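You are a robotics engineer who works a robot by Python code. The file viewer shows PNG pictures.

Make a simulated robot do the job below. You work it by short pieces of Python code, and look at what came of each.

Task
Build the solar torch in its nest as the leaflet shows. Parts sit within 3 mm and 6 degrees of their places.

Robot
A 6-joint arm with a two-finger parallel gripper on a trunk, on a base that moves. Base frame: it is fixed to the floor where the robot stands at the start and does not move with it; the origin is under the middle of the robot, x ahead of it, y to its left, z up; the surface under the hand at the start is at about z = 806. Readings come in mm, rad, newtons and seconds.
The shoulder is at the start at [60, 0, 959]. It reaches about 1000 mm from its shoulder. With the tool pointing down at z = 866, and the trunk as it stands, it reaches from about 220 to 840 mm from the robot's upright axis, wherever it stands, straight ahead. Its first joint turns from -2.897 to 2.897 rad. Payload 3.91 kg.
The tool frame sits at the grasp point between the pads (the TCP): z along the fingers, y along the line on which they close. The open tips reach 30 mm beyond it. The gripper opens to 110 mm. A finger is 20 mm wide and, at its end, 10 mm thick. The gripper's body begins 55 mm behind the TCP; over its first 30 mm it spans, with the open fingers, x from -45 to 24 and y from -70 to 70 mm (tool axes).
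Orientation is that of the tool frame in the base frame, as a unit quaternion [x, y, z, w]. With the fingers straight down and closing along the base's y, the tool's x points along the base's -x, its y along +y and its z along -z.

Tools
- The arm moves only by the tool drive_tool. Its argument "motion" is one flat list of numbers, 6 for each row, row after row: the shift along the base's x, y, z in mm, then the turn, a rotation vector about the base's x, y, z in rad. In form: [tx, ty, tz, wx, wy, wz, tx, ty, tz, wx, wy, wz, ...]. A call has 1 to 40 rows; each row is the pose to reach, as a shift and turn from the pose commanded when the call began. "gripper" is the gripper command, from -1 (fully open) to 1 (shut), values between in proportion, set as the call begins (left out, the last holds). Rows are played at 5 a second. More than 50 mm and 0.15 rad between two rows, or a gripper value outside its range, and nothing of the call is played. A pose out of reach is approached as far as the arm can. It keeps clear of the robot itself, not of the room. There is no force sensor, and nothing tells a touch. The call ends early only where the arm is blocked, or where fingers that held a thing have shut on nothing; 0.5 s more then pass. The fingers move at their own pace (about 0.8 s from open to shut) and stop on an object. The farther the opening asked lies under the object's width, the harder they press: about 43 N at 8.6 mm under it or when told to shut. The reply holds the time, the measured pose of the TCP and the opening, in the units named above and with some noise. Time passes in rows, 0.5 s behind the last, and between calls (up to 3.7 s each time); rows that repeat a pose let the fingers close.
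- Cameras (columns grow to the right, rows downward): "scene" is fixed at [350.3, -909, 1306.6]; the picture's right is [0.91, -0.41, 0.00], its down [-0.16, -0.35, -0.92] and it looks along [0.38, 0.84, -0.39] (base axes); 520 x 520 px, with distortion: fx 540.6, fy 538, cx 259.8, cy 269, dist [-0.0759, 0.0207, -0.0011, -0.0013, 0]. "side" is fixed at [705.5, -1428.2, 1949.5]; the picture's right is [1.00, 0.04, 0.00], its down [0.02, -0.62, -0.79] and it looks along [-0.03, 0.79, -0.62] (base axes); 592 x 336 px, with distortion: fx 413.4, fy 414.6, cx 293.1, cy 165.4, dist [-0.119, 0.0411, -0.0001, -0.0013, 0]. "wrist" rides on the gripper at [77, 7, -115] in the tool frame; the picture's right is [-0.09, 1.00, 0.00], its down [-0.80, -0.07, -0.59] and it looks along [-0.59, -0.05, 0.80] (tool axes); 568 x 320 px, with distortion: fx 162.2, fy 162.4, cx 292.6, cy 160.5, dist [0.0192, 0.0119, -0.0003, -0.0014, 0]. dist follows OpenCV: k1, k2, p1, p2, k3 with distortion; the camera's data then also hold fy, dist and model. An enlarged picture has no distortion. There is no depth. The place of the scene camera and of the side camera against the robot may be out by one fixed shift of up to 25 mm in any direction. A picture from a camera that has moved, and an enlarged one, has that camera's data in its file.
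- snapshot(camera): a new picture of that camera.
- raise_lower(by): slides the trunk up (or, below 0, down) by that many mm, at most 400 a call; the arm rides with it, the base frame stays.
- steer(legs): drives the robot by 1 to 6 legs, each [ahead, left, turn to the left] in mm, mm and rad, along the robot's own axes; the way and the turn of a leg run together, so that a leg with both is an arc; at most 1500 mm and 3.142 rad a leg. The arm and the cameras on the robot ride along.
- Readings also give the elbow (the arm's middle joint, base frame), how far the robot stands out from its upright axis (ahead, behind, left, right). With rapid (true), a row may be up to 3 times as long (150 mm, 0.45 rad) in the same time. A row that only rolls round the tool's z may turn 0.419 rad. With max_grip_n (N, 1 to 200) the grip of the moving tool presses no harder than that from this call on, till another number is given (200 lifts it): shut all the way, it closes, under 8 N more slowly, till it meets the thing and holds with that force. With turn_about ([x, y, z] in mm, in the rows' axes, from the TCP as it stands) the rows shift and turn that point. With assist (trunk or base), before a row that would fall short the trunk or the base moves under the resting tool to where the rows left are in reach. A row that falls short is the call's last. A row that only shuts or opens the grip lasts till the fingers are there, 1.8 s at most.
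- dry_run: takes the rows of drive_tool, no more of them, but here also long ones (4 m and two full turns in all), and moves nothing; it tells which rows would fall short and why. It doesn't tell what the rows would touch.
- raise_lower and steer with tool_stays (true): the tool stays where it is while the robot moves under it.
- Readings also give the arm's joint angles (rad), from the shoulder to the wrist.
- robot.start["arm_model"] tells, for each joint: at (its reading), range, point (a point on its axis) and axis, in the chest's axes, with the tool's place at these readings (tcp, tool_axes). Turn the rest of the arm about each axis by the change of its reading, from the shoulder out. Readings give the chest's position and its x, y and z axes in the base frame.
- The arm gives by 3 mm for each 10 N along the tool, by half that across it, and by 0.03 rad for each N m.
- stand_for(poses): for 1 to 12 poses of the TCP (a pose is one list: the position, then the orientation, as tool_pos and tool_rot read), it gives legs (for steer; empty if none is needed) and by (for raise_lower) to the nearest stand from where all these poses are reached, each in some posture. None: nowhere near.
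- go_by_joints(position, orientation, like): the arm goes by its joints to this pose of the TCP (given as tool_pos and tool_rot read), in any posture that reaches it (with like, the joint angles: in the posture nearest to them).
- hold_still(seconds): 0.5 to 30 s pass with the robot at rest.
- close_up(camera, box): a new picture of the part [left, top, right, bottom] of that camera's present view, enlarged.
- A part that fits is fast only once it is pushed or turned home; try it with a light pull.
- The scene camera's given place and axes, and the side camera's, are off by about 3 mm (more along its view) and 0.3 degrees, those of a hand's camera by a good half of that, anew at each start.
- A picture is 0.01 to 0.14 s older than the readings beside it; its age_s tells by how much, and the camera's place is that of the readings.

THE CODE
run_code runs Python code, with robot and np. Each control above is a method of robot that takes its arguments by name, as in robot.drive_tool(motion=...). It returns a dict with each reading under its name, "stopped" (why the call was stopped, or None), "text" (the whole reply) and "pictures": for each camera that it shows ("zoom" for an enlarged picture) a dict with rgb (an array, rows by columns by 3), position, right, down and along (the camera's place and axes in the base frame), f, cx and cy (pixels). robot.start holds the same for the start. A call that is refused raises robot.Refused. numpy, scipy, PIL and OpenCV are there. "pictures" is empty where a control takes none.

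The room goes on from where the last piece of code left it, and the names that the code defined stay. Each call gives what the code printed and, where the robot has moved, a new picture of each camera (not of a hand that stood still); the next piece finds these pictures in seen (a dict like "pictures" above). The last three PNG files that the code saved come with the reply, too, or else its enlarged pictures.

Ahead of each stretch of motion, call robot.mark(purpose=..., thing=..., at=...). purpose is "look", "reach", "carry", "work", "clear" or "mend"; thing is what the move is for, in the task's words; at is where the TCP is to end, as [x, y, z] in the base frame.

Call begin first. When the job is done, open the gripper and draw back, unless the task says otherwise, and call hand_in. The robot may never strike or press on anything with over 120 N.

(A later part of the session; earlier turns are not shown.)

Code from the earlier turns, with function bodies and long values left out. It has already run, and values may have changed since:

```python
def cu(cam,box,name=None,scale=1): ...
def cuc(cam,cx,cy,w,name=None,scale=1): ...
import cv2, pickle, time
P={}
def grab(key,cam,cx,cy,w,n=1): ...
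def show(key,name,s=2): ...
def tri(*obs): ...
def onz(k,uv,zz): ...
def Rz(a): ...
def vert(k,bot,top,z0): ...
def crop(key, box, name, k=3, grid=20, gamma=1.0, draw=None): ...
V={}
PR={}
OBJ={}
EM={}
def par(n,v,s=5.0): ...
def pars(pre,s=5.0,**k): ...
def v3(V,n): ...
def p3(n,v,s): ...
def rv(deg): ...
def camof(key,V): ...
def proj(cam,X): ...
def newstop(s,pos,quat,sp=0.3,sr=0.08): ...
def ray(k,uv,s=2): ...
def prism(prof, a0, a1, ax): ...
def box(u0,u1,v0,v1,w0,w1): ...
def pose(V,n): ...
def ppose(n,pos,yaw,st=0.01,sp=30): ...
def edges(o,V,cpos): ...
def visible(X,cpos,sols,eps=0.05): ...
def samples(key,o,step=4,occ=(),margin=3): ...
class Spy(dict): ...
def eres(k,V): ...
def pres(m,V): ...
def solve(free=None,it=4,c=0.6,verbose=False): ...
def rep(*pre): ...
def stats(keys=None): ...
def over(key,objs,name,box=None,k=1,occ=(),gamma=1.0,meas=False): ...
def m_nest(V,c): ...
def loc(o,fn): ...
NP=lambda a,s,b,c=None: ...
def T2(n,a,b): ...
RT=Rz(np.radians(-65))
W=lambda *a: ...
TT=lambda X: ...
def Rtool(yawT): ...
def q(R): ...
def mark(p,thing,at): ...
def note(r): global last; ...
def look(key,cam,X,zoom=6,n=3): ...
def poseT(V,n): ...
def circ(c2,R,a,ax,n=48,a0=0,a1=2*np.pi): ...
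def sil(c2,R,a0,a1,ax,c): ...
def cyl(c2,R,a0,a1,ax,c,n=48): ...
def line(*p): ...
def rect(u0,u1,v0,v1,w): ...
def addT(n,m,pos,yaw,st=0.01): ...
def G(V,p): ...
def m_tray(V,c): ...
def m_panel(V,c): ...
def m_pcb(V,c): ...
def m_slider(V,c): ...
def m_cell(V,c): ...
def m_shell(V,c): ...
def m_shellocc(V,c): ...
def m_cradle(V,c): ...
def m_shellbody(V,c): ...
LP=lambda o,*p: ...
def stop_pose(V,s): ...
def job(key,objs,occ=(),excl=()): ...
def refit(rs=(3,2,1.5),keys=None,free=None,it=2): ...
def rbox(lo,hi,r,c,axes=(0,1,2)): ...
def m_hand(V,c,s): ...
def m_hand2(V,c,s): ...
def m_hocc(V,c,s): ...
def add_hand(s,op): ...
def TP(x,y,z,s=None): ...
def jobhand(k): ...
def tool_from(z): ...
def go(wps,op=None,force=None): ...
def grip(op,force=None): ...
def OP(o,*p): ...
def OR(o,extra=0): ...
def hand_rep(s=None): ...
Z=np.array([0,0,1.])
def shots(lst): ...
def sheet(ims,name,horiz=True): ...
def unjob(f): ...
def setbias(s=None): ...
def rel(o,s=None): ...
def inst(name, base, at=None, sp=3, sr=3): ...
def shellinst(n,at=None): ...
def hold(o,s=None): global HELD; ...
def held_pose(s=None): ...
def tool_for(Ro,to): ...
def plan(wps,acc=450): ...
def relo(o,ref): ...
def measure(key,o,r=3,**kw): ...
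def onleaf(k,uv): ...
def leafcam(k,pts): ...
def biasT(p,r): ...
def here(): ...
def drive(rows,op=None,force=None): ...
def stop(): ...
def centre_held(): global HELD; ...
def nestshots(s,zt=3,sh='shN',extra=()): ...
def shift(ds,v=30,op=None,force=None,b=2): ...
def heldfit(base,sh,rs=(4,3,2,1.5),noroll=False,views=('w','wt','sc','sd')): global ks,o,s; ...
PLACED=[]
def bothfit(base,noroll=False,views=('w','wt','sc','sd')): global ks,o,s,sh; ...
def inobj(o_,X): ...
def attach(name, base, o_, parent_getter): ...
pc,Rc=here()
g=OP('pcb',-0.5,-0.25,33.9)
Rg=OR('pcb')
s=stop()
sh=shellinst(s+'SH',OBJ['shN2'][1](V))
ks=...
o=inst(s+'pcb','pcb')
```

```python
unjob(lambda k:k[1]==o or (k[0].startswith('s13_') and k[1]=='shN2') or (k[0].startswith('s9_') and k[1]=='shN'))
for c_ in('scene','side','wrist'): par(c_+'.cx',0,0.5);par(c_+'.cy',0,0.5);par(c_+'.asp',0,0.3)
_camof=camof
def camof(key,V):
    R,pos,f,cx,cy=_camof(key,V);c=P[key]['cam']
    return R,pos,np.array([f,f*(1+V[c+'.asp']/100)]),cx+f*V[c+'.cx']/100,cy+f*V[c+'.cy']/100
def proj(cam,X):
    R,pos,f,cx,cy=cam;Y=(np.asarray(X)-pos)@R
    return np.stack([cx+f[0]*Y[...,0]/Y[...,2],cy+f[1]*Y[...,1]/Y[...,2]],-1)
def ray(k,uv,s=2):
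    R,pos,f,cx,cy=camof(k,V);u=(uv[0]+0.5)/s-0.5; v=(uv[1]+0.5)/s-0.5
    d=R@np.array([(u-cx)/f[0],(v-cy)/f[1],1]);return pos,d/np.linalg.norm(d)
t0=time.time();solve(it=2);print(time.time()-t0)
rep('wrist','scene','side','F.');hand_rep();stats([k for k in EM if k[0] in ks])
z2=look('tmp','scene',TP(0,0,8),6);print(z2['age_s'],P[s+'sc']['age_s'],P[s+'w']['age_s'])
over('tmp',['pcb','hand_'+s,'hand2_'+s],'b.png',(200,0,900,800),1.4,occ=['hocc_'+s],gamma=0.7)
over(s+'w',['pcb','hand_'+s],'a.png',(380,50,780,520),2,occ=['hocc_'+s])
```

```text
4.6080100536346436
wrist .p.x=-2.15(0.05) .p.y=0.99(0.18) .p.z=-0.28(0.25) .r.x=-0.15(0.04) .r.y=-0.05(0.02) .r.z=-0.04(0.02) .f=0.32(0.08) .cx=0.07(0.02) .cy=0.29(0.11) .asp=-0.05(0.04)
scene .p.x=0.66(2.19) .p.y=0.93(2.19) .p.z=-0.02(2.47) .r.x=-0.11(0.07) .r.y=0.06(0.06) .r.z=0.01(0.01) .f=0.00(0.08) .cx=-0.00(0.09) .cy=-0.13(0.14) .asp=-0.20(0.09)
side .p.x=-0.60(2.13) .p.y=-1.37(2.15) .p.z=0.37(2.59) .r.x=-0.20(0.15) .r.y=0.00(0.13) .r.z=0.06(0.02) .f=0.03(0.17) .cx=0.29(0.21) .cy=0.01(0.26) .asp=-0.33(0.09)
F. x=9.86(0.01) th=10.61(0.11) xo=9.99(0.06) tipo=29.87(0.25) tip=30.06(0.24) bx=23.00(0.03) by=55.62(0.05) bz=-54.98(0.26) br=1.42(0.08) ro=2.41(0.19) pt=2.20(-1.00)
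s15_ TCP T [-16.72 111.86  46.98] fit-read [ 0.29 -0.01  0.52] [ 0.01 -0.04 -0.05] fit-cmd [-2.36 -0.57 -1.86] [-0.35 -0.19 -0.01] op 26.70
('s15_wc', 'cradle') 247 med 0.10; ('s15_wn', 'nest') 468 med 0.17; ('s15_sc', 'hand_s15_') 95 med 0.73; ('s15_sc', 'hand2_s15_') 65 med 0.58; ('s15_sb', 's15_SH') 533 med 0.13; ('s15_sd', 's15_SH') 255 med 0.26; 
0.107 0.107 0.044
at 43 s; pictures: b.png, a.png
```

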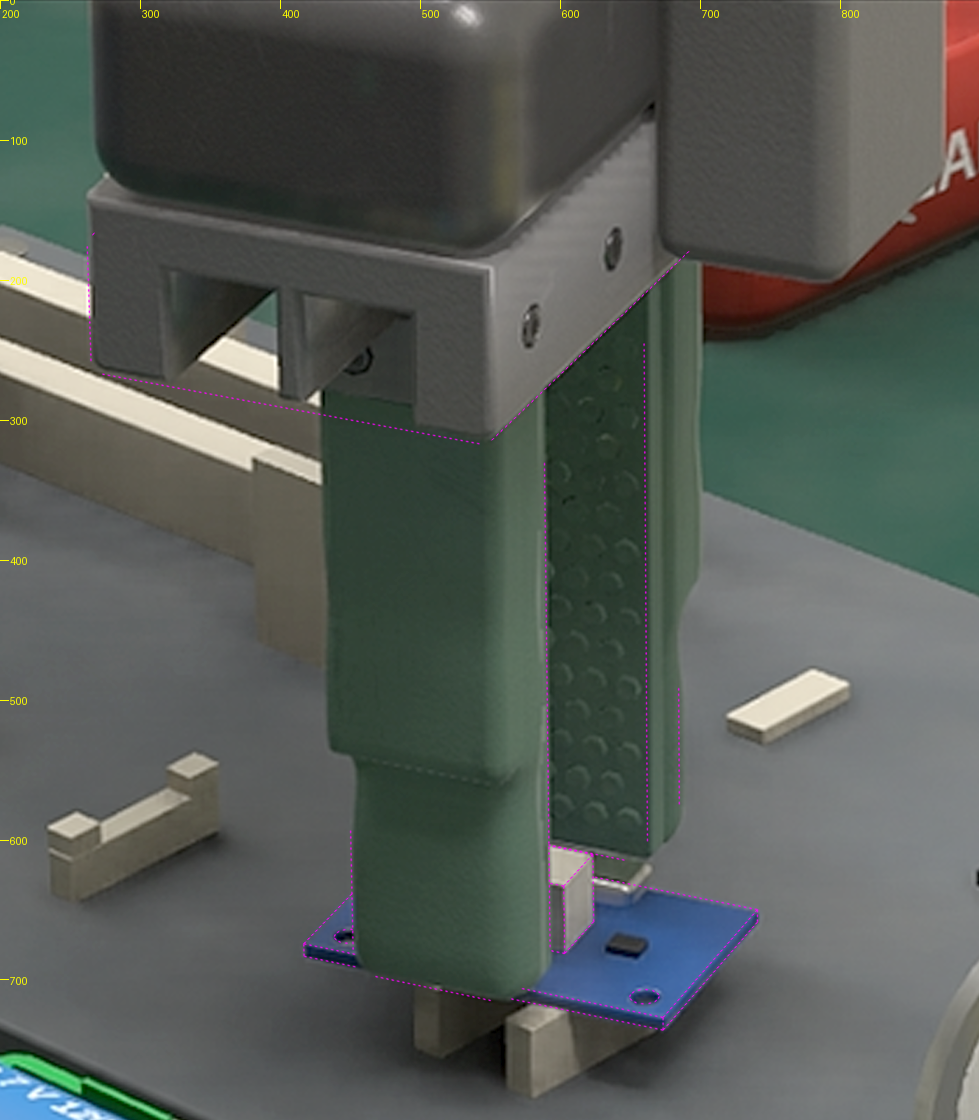

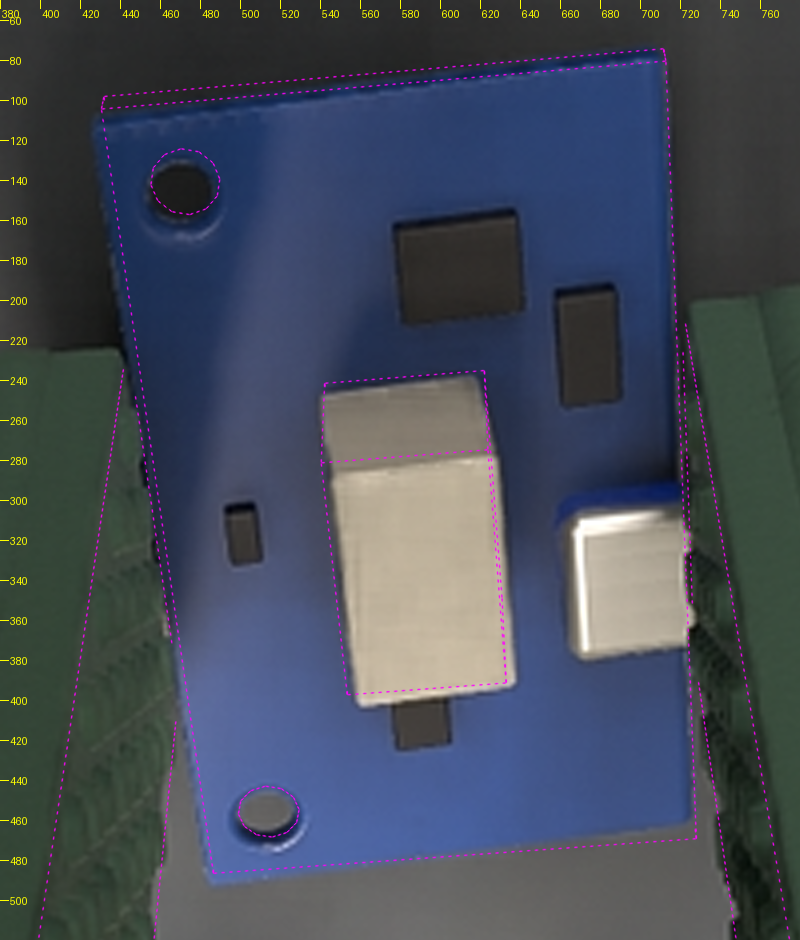

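```python
unjob(lambda k:k[0]==s+'sc')
mark('reach','circuit board',TP(0,0,0)+1.3*Z)
shift(RT@[0.6,0,1.3],10)
s=stop();o=inst(s+'pcb','pcb')
ks=shots([('w','wrist',OP('pcb',0,0,0),5),('sc','scene',TP(0,0,8),6),('wc','wrist',OP('cradle',80,0,10),3),('wn','wrist',OP('nest',0,0,20),3)])
job(s+'w',[o],['hbig_'+s]);job(s+'sc',[o],['hbig_'+s]);job(s+'wc',['cradle'],['hbig_'+s]);job(s+'wn',['nest'],['hbig_'+s,sh+'body']+PLACED);jobhand(s+'sc')
refit((8,5,3),keys=ks,free=[s+'.']);refit((3,2,1.5),keys=ks,free=[s])
hand_rep();stats([k for k in EM if k[0] in ks]);rel('pcb');rel(o);relo(o,'pcb');print([P[k]['age_s'] for k in ks])
over(s+'w',[o],'a.png',(380,50,780,520),2,occ=['hbig_'+s]);over(s+'sc',[o,'hand_'+s,'hand2_'+s],'b.png',(380,500,780,800),3,occ=['hocc_'+s],gamma=0.7)
```

```text
t=43.8 rows=1 T=[-14.35 112.62  49.1 ] read-cmd=[-0.59  0.18 -1.04] rot=[-0.31 -0.24 -0.04] open=25.9 stopped=None
s16_ TCP T [-15.36 111.27  48.56] fit-read [-0.2  -1.37  0.85] [-0.04 -0.03 -0.01] fit-cmd [-1.6  -1.17 -1.58] [-0.3  -0.12 -0.01] op 27.12
('s16_w', 's16_pcb') 257 med 0.28; ('s16_sc', 's16_pcb') 109 med 0.26; ('s16_wc', 'cradle') 247 med 0.10; ('s16_wn', 'nest') 520 med 0.19; ('s16_sc', 'hand_s16_') 93 med 0.23; ('s16_sc', 'hand2_s16_') 73 med 0.29; 
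tips in pcb frame [-0.41 -0.9   4.58] roll,pitch,yaw [-0.11  0.17 -0.06]
tips in s16_pcb frame [-0.34 -0.49  4.62] roll,pitch,yaw [-0.17  0.12 -0.  ]
s16_pcb in pcb [-0.07 -0.4  -0.04] roll,pitch,yaw [ 0.07  0.05 -0.05]
[0.041, 0.104, 0.041, 0.041]
at 44 s; pictures: scene, wrist, side, a.png, b.png
```

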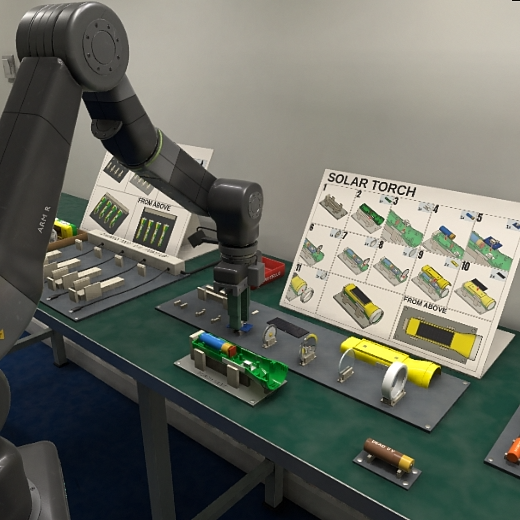

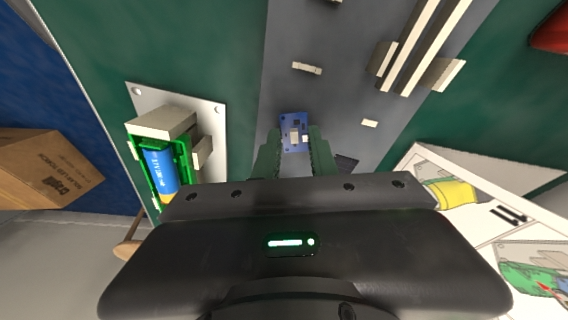

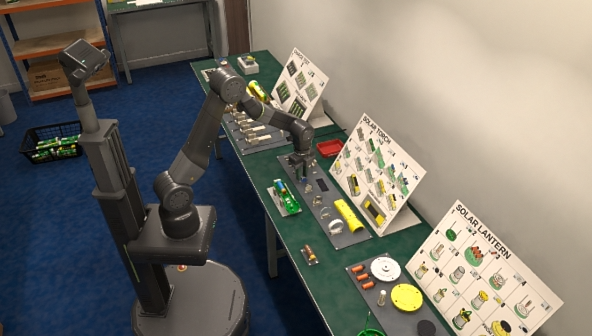

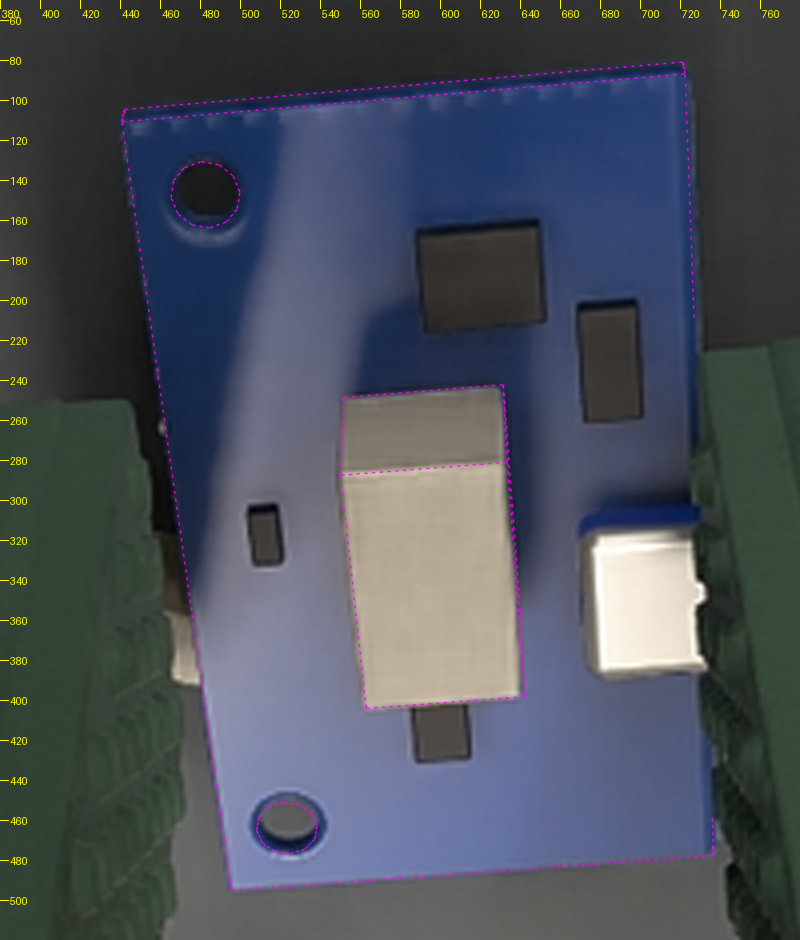

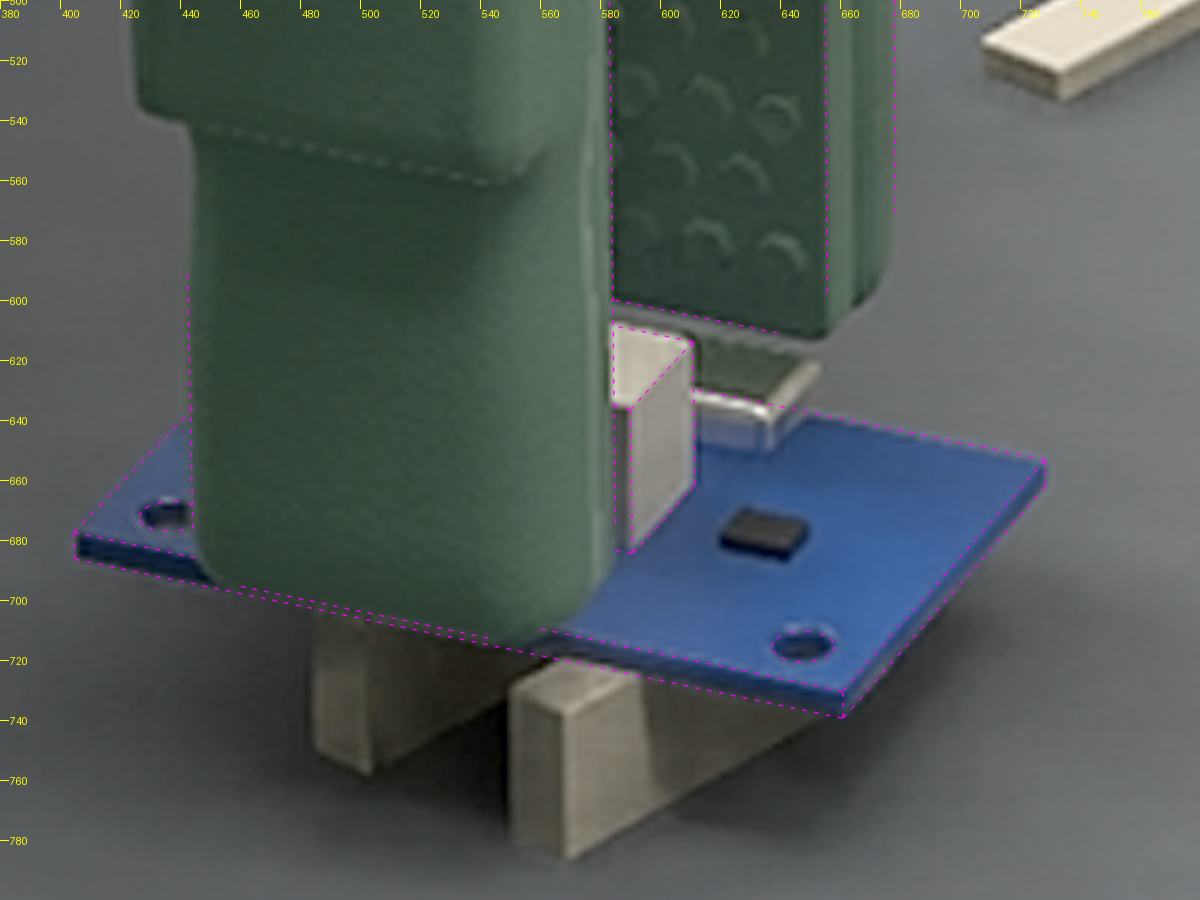

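```python
V['PC.hr']=1.85;PR['PC.hr']=(1.85,0.01)
refit((2,1.5,1.2),keys=['pcb',o],free=['PC.','pcb.',o]);rep('PC','SH.p')
hold(o);HELD=(HELD[0],np.array([HELD[1][0],-(V['PC.bv0']+V['PC.bv1'])/2,HELD[1][2]]))
grip(0,25)
assert 4<last['opening']<9
biasT([-1.3,-0.6,-0.8],[-0.25,-0.2,0])
def pcbgoal(w=0): return OP(sh,(V['SH.p0']+V['SH.p1'])/2-(V['PC.h0']+V['PC.h1'])/2,-V['SH.pv']-V['PC.hv'],V['SH.ph']+1.6+w)
Rs,ts=OBJ[sh][1](V);p,R=tool_for(Rs,pcbgoal());pc,Rc=here()
mark('carry','circuit board',p)
go([(pc+72*Z,Rc,120,30),(p+42*Z,R,180,22),(p+18*Z,R,70,3),(p+9*Z,R,25,0)])
heldfit('pcb',sh,views=('w','sc','sd'));print(inobj(sh,pcbgoal()))
over(s+'w',[o,sh],'a.png',occ=['hocc_'+s,o]+PLACED);over(s+'sc',[o,sh],'b.png',(300,500,800,900),2,occ=['hocc_'+s,sh+'occ',o])
```

```text
PC .l=21.89(0.02) .w=13.29(0.01) .t=1.58(0.02) .b0=-6.92(0.02) .b1=5.98(0.02) .bv0=-4.25(0.03) .bv1=3.63(0.03) .bh=8.64(0.03) .h0=-17.86(0.02) .h1=18.12(0.04) .hv=-9.63(0.02) .hr=1.82(0.01)
SH.p 0=84.40(0.06) 1=120.30(0.08) v=9.78(0.01) r=2.43(0.00) h=-3.96(0.01)
t=45.7 rows=1 T=[-14.64 113.19  49.4 ] read-cmd=[-0.87  0.76 -0.74] rot=[-0.07 -0.34 -0.04] open=7.0 stopped=None
t=49.0 rows=14 T=[101.78  -1.56  84.9 ] read-cmd=[ 0.84 -0.59 -0.7 ] rot=[-0.08 -0.04 -0.02] open=7.0 stopped=None
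s17_ TCP T [100.32  -1.5   84.56] fit-read [-0.71 -1.07 -1.51] [ 0.06 -0.04  0.01] fit-cmd [-0.61 -0.53 -1.04] [-0.13  0.05 -0.02] op 8.58
('s17_wt', 'nest') 307 med 0.14; ('s17_sc', 'hand_s17_') 105 med 0.18; ('s17_sc', 'hand2_s17_') 95 med 0.18; ('s17_wt', 's15_SH') 290 med 0.18; ('s17_w', 's15_SH') 192 med 0.21; ('s17_sc', 's15_SH') 389 med 0.15; ('s17_w', 's17_pcb') 198 med 0.28; ('s17_sc', 's17_pcb') 180 med 0.36; ('s17_sd', 's17_pcb') 59 med 0.39; 
tips in s17_pcb frame [-0.4  -0.43  4.82] roll,pitch,yaw [-0.61 -0.37 -0.29]
s17_pcb in s15_SH [102.76   0.15   6.24] roll,pitch,yaw [0.76 0.68 0.21]
[102.22  -0.15  -2.36]
at 49 s; pictures: scene, wrist, side, a.png, b.png
```

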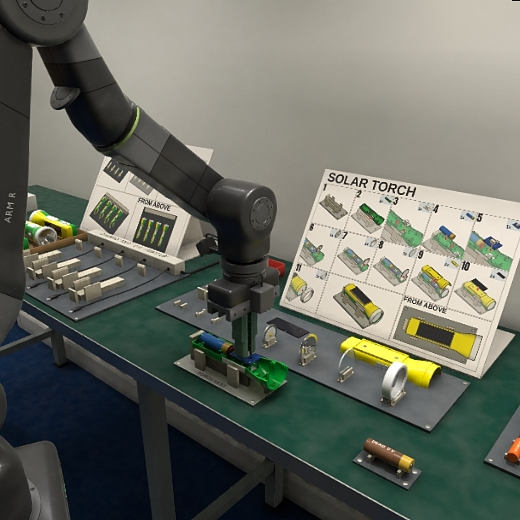

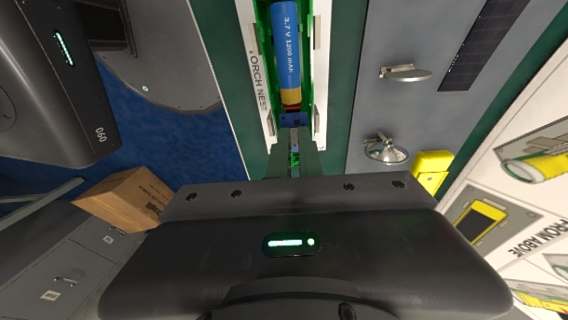

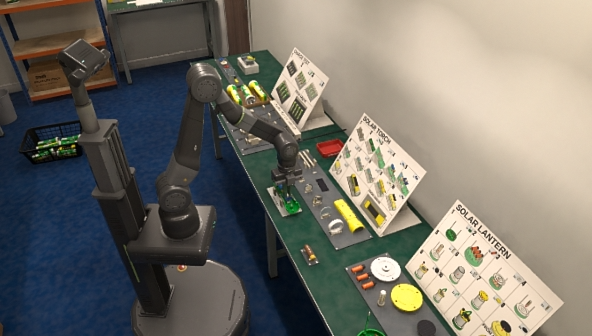

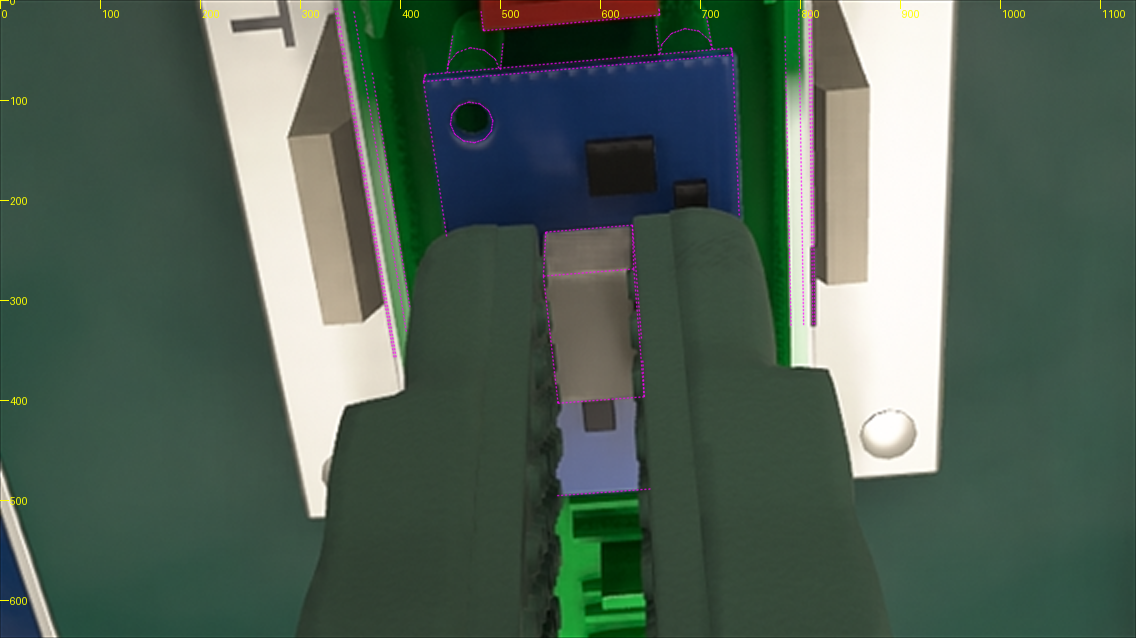

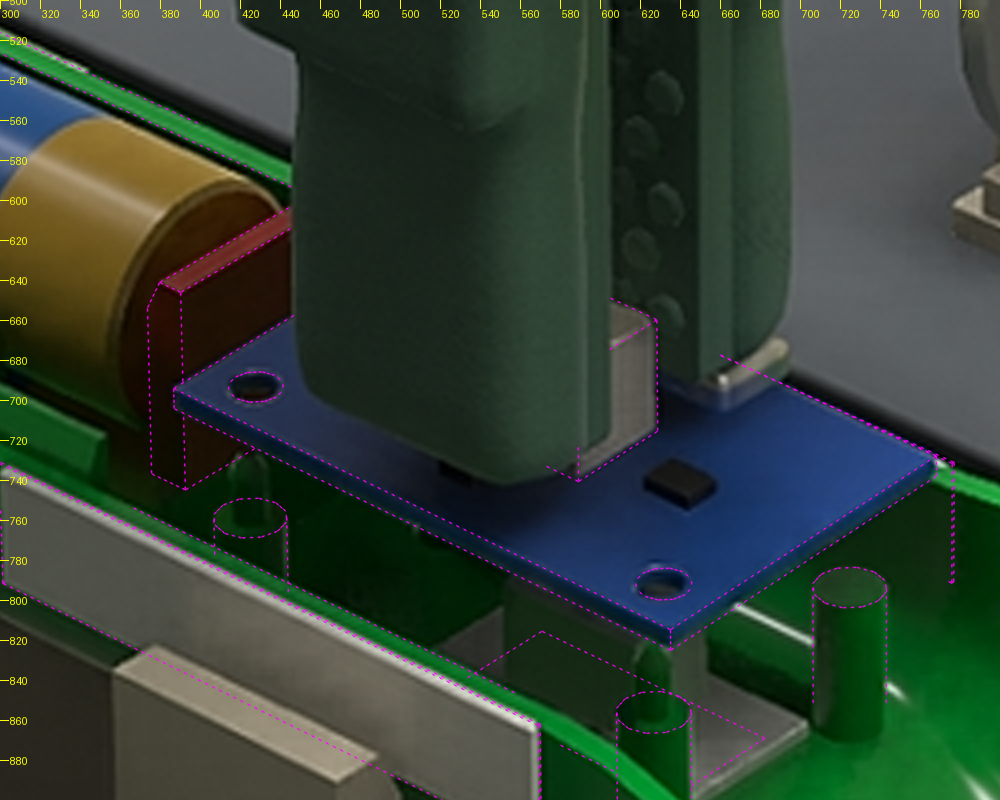

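```python
d=pcbgoal()-OP(o,0,0,0)+RT@[0.2,0.1,0]
mark('carry','circuit board',TP(0,0,0)+d)
shift([d+6.5*Z,d-3*Z],[12,12])
bothfit('pcb',views=('w','sc','sd'))
over(s+'w',[o,sh],'a.png',occ=['hocc_'+s,o]+PLACED);crop(s+'sc',(300,500,800,900),'b.png',2,gamma=0.7)
```

```text
t=50.5 rows=7 T=[98.61 -0.3  76.6 ] read-cmd=[-1.98  0.87  2.6 ] rot=[-0.11 -0.2   0.13] open=7.0 stopped=None
s18_ TCP T [99.27 -2.   75.76] fit-read [-0.36 -0.05 -1.52] [-0.02  0.01 -0.08] fit-cmd [-1.31 -0.83  1.76] [-0.13 -0.06 -0.02] op 8.53
('s18_wt', 'nest') 275 med 0.13; ('s18_sc', 'hand_s18_') 105 med 0.12; ('s18_sc', 'hand2_s18_') 98 med 0.18; ('s18_wt', 's18_SH') 276 med 0.18; ('s18_w', 's18_SH') 207 med 0.17; ('s18_sc', 's18_SH') 314 med 0.11; ('s18_sb', 's18_SH') 286 med 0.12; ('s18_sd', 's18_SH') 98 med 0.46; ('s18_w', 's18_pcb') 170 med 0.40; ('s18_sc', 's18_pcb') 174 med 0.38; ('s18_sd', 's18_pcb') 61 med 0.44; 
tips in s18_pcb frame [-0.36 -0.41  4.72] roll,pitch,yaw [ 0.31  0.14 -0.16]
s18_pcb in s18_SH [101.87  -0.2   -2.48] roll,pitch,yaw [-0.15  0.05  0.24]
s18_SH in nest [-0.13  0.65 40.08] roll,pitch,yaw [-0.08  0.02 -0.09]
at 51 s; pictures: scene, wrist, side, a.png, b.png
```

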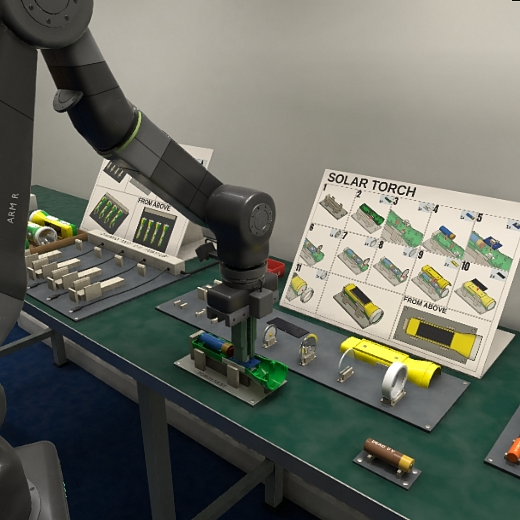

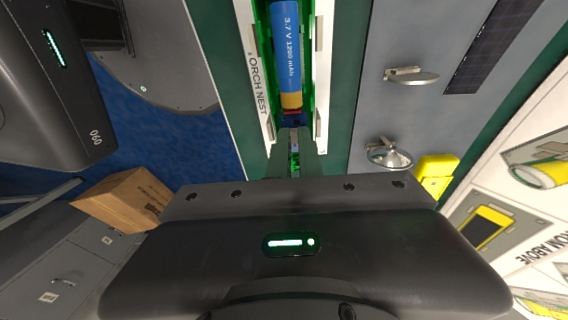

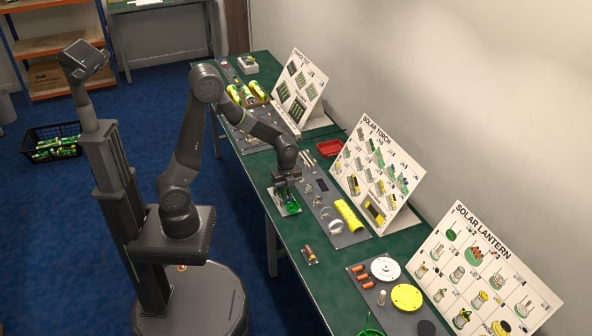

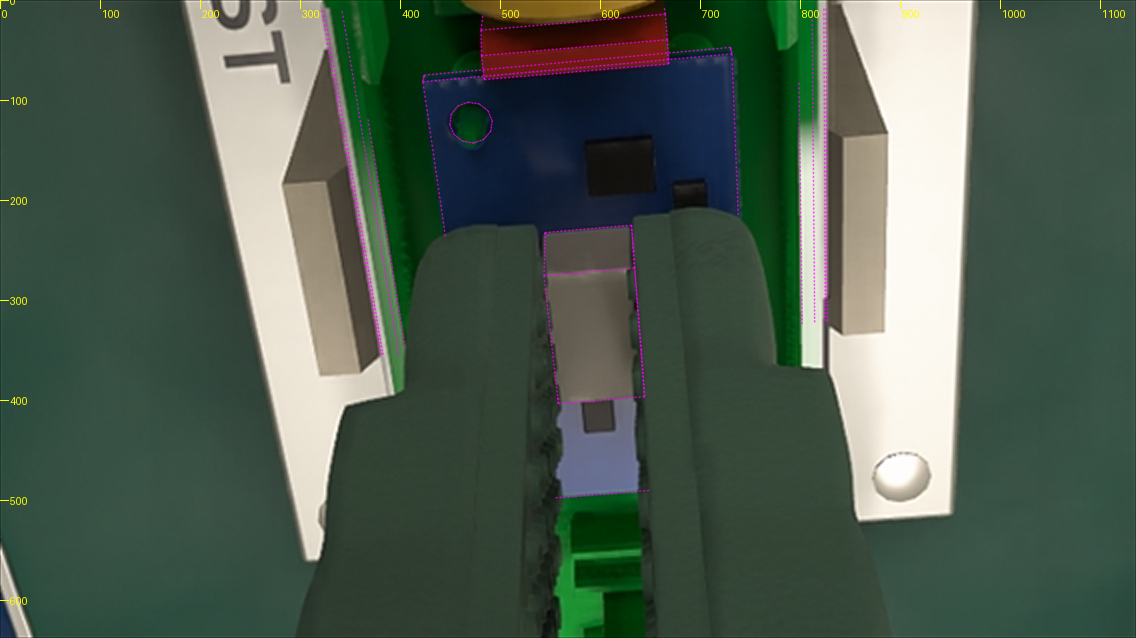

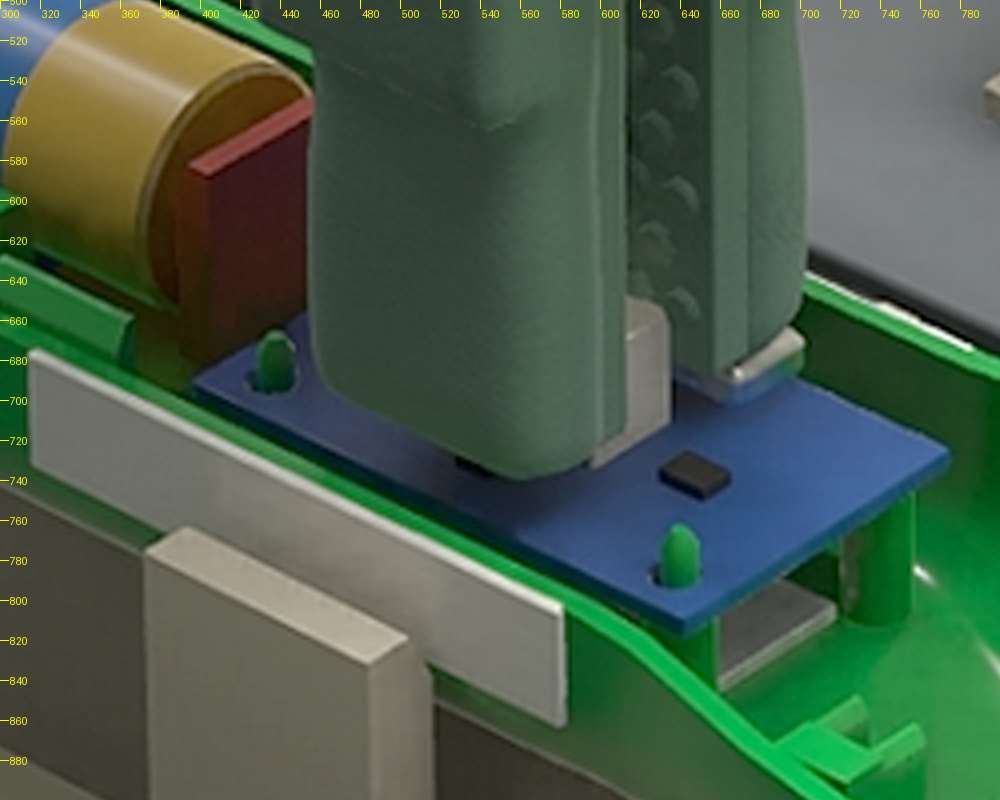

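```python
mark('work','circuit board',TP(0,0,0)+1.2*Z)
shift(4.2*Z,15)
bothfit('pcb',views=('w','sc','sd'))
crop(s+'sc',(300,500,800,900),'b.png',2,gamma=0.7)
```

```text
t=51.1 rows=2 T=[100.76  -1.86  75.6 ] read-cmd=[ 0.17 -0.68 -2.6 ] rot=[-0.14  0.06 -0.02] open=7.0 stopped=None
s19_ TCP T [99.77 -2.36 76.09] fit-read [-1.41 -0.24  0.54] [ 0.07 -0.06 -0.11] fit-cmd [-0.81 -1.18 -2.11] [-0.07 -0.03 -0.09] op 8.68
('s19_wt', 'nest') 275 med 0.17; ('s19_sc', 'hand_s19_') 105 med 0.46; ('s19_sc', 'hand2_s19_') 94 med 0.36; ('s19_wt', 's19_SH') 268 med 0.24; ('s19_w', 's19_SH') 205 med 0.19; ('s19_sc', 's19_SH') 307 med 0.11; ('s19_sb', 's19_SH') 278 med 0.12; ('s19_sd', 's19_SH') 99 med 0.56; ('s19_w', 's19_pcb') 189 med 0.50; ('s19_sc', 's19_pcb') 173 med 0.57; ('s19_sd', 's19_pcb') 55 med 0.44; 
tips in s19_pcb frame [-0.35 -0.37  4.76] roll,pitch,yaw [0.52 0.18 0.04]
s19_pcb in s19_SH [102.32  -0.26  -2.28] roll,pitch,yaw [-0.3   0.12  0.13]
s19_SH in nest [-0.09  0.62 40.01] roll,pitch,yaw [-0.08 -0.06 -0.26]
at 51 s; pictures: scene, wrist, side, b.png
```

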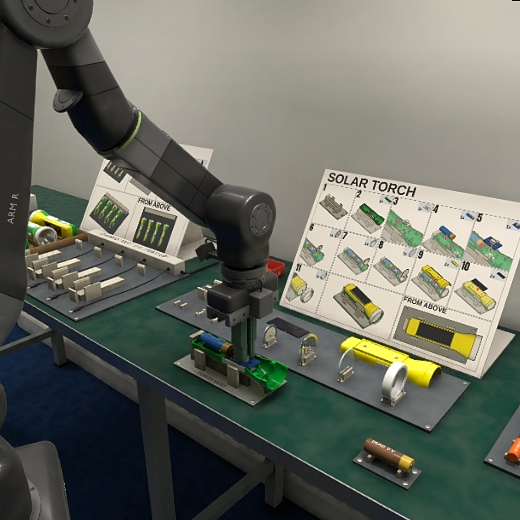

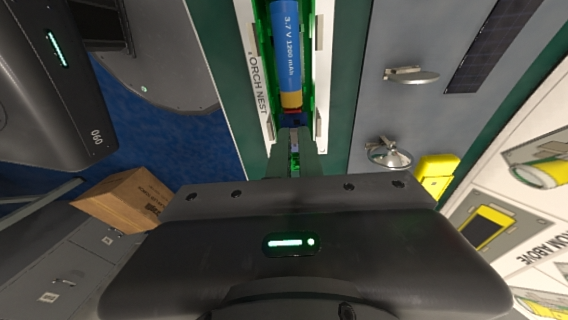

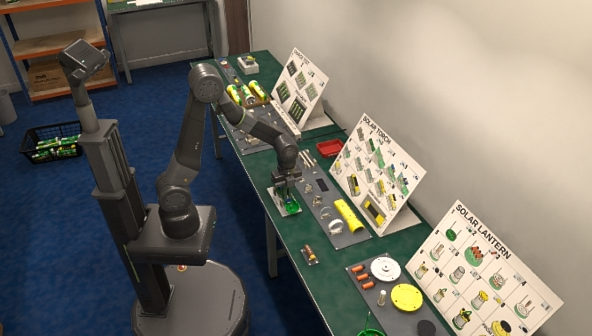

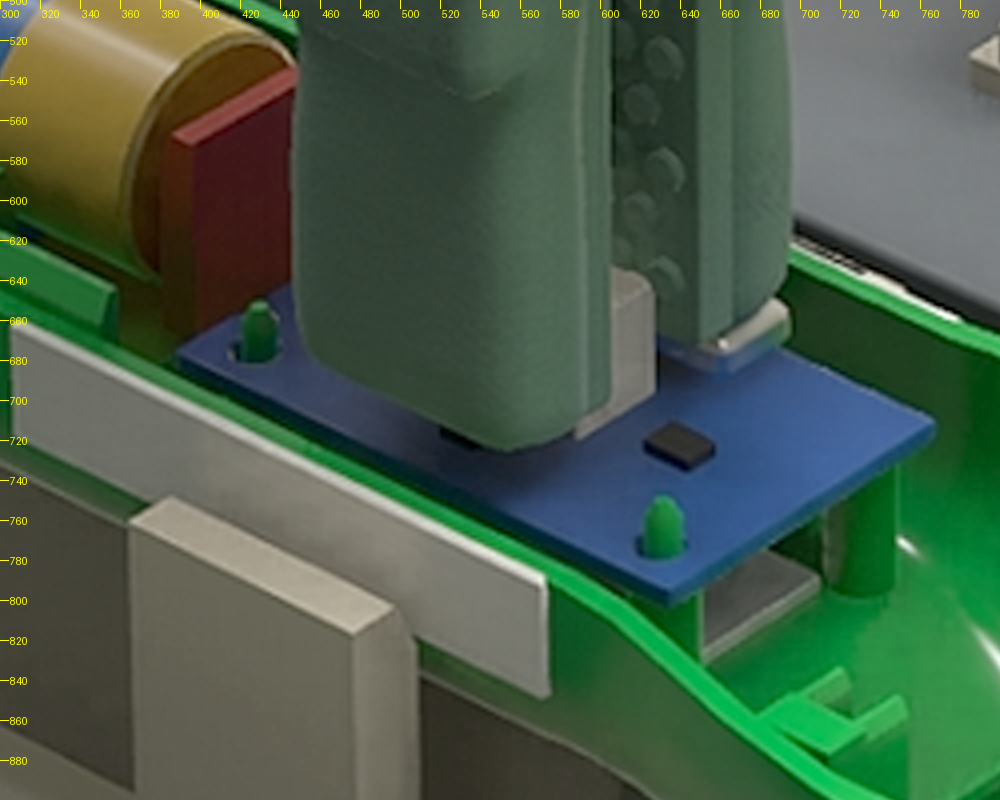

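```python
mark('work','circuit board',TP(0,0,0)+1.2*Z)
shift(1.2*Z,10)
bothfit('pcb',views=('w','sc','sd'))
crop(s+'sc',(300,500,800,900),'b.png',2,gamma=0.7)
```

```text
t=51.7 rows=1 T=[100.37  -2.45  78.5 ] read-cmd=[-0.22 -1.27 -0.9 ] rot=[-0.08 -0.04 -0.02] open=7.0 stopped=None
s20_ TCP T [99.72 -2.98 78.23] fit-read [-1.74 -0.14 -0.87] [0.03 0.05 0.06] fit-cmd [-0.86 -1.81 -1.17] [-0.1   0.12 -0.01] op 8.59
('s20_wt', 'nest') 281 med 0.18; ('s20_sc', 'hand_s20_') 105 med 0.10; ('s20_sc', 'hand2_s20_') 97 med 0.21; ('s20_wt', 's20_SH') 276 med 0.22; ('s20_w', 's20_SH') 208 med 0.20; ('s20_sc', 's20_SH') 342 med 0.13; ('s20_sb', 's20_SH') 306 med 0.12; ('s20_sd', 's20_SH') 110 med 0.66; ('s20_w', 's20_pcb') 196 med 0.40; ('s20_sc', 's20_pcb') 174 med 0.40; ('s20_sd', 's20_pcb') 62 med 0.44; 
tips in s20_pcb frame [-0.44 -0.45  4.83] roll,pitch,yaw [ 0.4   0.11 -0.29]
s20_pcb in s20_SH [102.17  -0.44  -0.1 ] roll,pitch,yaw [-0.22  0.26  0.71]
s20_SH in nest [-0.    0.55 40.04] roll,pitch,yaw [-0.07  0.02 -0.42]
at 52 s; pictures: scene, wrist, side, b.png
```

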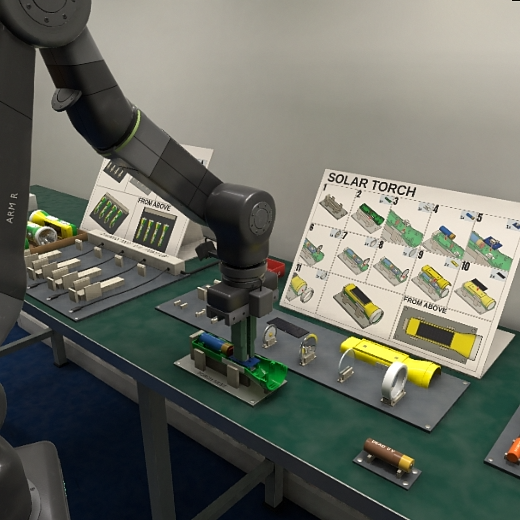

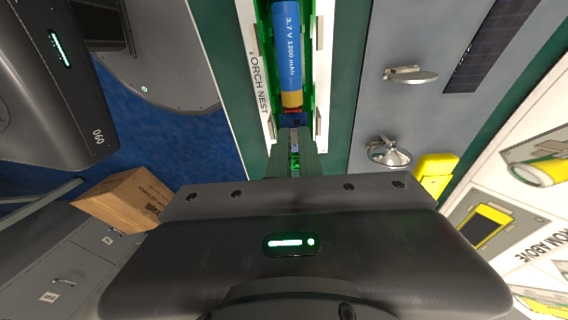

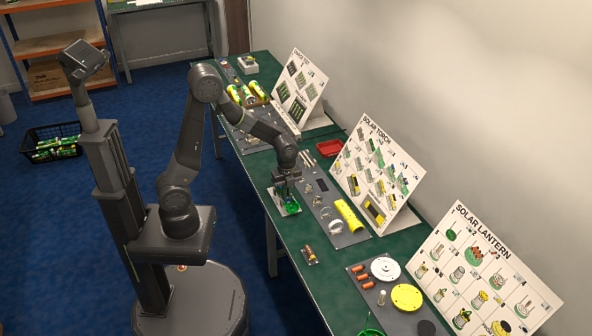

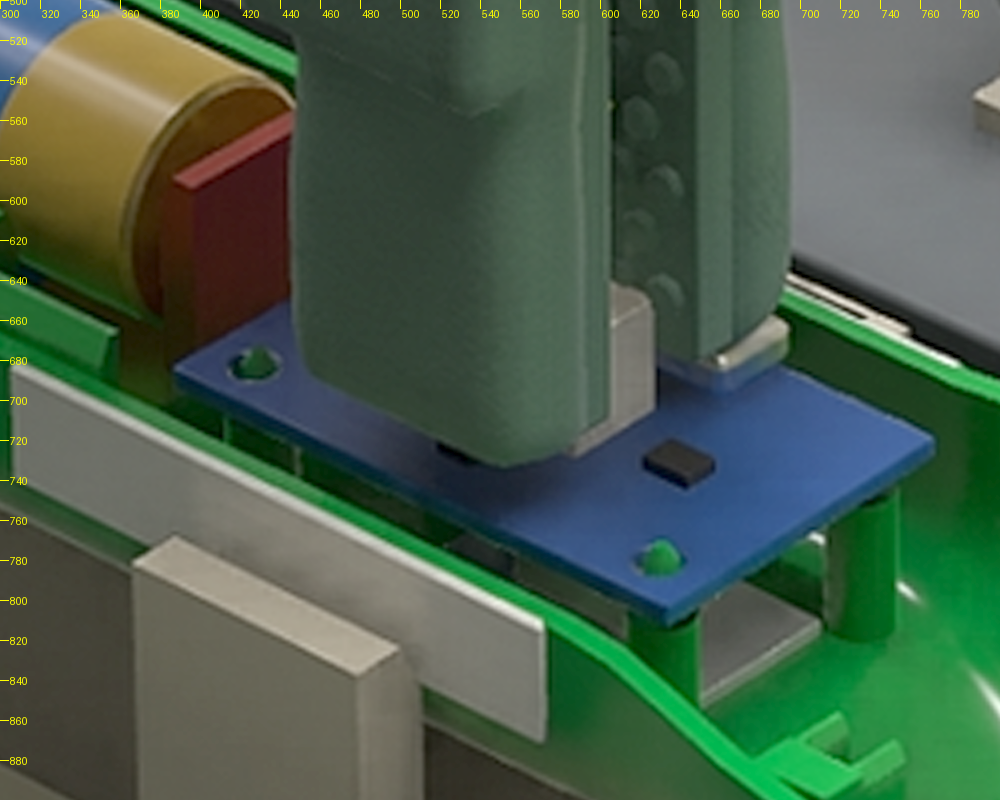

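```python
d=pcbgoal()-OP(o,0,0,0);d=d[2]*Z
mark('work','circuit board',TP(0,0,0)+d)
shift(d-7.5*Z,14,op=0,force=35)
bothfit('pcb',views=('w','sc','sd'));a=crop(s+'sc',(350,550,800,900),None,1.3,gamma=0.7)
mark('work','circuit board',TP(0,0,0)+1.8*Z)
shift(9.5*Z,18)
bothfit('pcb',views=('w','sc','sd'))
sheet([a,crop(s+'sc',(350,550,800,900),None,1.3,gamma=0.7)],'b.png')
```

```text
t=52.9 rows=5 T=[99.72 -1.7  76.7 ] read-cmd=[-0.86 -0.53  7.06] rot=[-0.02 -0.14  0.13] open=6.6 stopped=None
s21_ TCP T [99.52 -2.15 75.65] fit-read [-0.5  -0.43 -0.73] [-0.03  0.07 -0.06] fit-cmd [-1.06 -0.97  6.01] [-0.03 -0.08  0.01] op 8.35
('s21_wt', 'nest') 278 med 0.16; ('s21_sc', 'hand_s21_') 105 med 0.13; ('s21_sc', 'hand2_s21_') 96 med 0.18; ('s21_wt', 's21_SH') 274 med 0.25; ('s21_w', 's21_SH') 210 med 0.17; ('s21_sc', 's21_SH') 324 med 0.16; ('s21_sb', 's21_SH') 285 med 0.12; ('s21_sd', 's21_SH') 102 med 0.73; ('s21_w', 's21_pcb') 149 med 0.34; ('s21_sc', 's21_pcb') 146 med 0.38; ('s21_sd', 's21_pcb') 60 med 0.45; 
tips in s21_pcb frame [-0.36 -0.35  4.69] roll,pitch,yaw [0.5  0.17 0.07]
s21_pcb in s21_SH [102.02   0.23  -2.51] roll,pitch,yaw [-0.28  0.02  0.36]
s21_SH in nest [-0.01  0.62 39.99] roll,pitch,yaw [-0.04  0.   -0.41]
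t=54.2 rows=4 T=[101.25  -1.98  78.1 ] read-cmd=[ 0.67 -0.8  -1.04] rot=[-0.11 -0.2   0.13] open=6.6 stopped=None
s22_ TCP T [99.68 -2.05 77.8 ] fit-read [-1.75  0.54 -0.48] [ 0.06 -0.02  0.01] fit-cmd [-0.91 -0.87 -1.34] [-0.07 -0.15 -0.03] op 8.50
('s22_wt', 'nest') 285 med 0.18; ('s22_sc', 'hand_s22_') 104 med 0.41; ('s22_sc', 'hand2_s22_') 97 med 0.26; ('s22_wt', 's22_SH') 272 med 0.24; ('s22_w', 's22_SH') 202 med 0.21; ('s22_sc', 's22_SH') 334 med 0.14; ('s22_sb', 's22_SH') 305 med 0.14; ('s22_sd', 's22_SH') 106 med 0.66; ('s22_w', 's22_pcb') 195 med 0.37; ('s22_sc', 's22_pcb') 173 med 0.48; ('s22_sd', 's22_pcb') 58 med 0.34; 
tips in s22_pcb frame [-0.39 -0.35  4.72] roll,pitch,yaw [0.48 0.1  0.17]
s22_pcb in s22_SH [102.29   0.21  -0.52] roll,pitch,yaw [-0.3   0.03  0.13]
s22_SH in nest [-0.06  0.55 40.1 ] roll,pitch,yaw [-0.04 -0.01 -0.32]
at 54 s; pictures: scene, wrist, side, b.png
```

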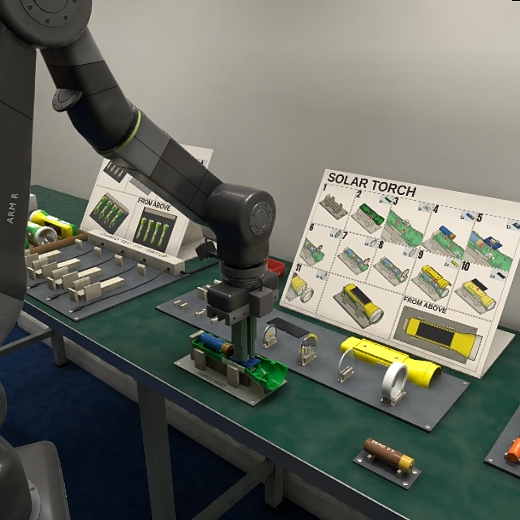

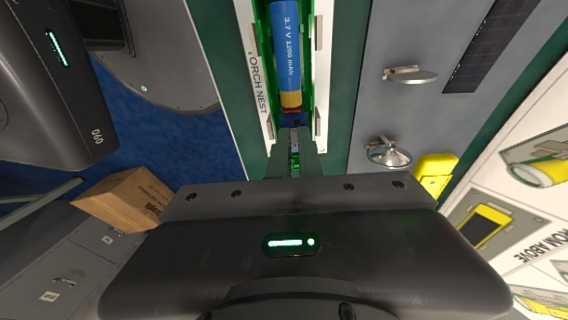

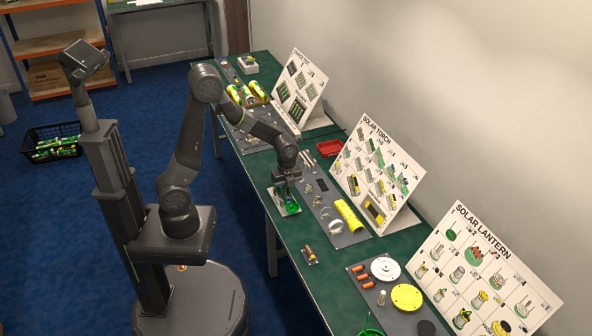

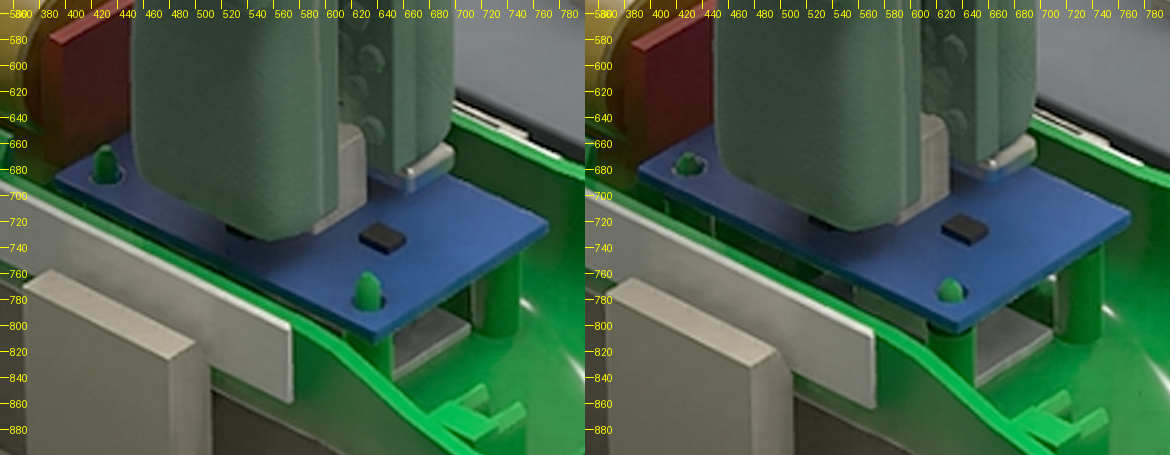

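```python
mark('work','circuit board',TP(0,0,0)-2*Z)
shift(-2.5*Z,10)
sPCB=s
def m_led(V,c): g=G(V,'LD');return [cyl((0,0),g('r'),-g('t'),g('t'),0,c)],[circ((0,0),g('ri'),g('ti'),0)]
pars('LD',1,r=19,t=1.4,ri=15,ti=1.6);addT('led',m_led,[61,109,26],0,0.01);PR['led.pitch']=(0,3)
def m_ref(V,c): g=G(V,'RF');return [cyl((0,0),g('r'),-g('t'),g('t'),0,c),np.concatenate([circ((0,0),g('nr'),g('n0'),0,24),circ((0,0),g('nr'),g('n1'),0,24)])],[]
pars('RF',1,r=23.5,t=1,nr=5.5,n0=-14.5,n1=-12.5);addT('ref',m_ref,[145,108.5,30],0,0.01);PR['ref.pitch']=(0,3)
def m_lens(V,c): g=G(V,'LN');return [cyl((0,0),g('r'),-g('t'),g('t'),0,c)],[]
pars('LN',1,r=23.5,t=1);addT('lens',m_lens,[220,108.5,30],0,0.01);PR['lens.pitch']=(0,3)
def onv(k,uv,v=109):
    o_,d=ray(k,uv);o_=TT(o_);d=d@RT;return o_+d*(v-o_[1])/d[1]
print(onv('sc_led',(216,429)),onv('sc_led',(678,588)),onv('sc_lens',(177,406)),onv('sc_ring',(393,620)))
print(TT(tri(('sc_led',(216,429)),('s6_wled',(626,303)))[0]),TT(tri(('sc_led',(678,588)),('s9_wref',(612,325)))[0]))
over('sc_led',['led','ref'],'a.png');over('s9_wref',['ref'],'b.png');over('s6_wled',['led'],'c.png')
```

```text
t=54.8 rows=2 T=[100.29  -2.85  76.4 ] read-cmd=[-0.29 -1.68 -0.24] rot=[-0.11 -0.2   0.13] open=6.6 stopped=None
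[ 60.07 109.    23.84] [143.98 109.    29.46] [219.36 109.    30.39] [304.36 109.    33.5 ]
[ 61.46 108.34  25.5 ] [145.37 108.1   31.42]
at 55 s; pictures: scene, wrist, side, a.png, b.png, c.png
```

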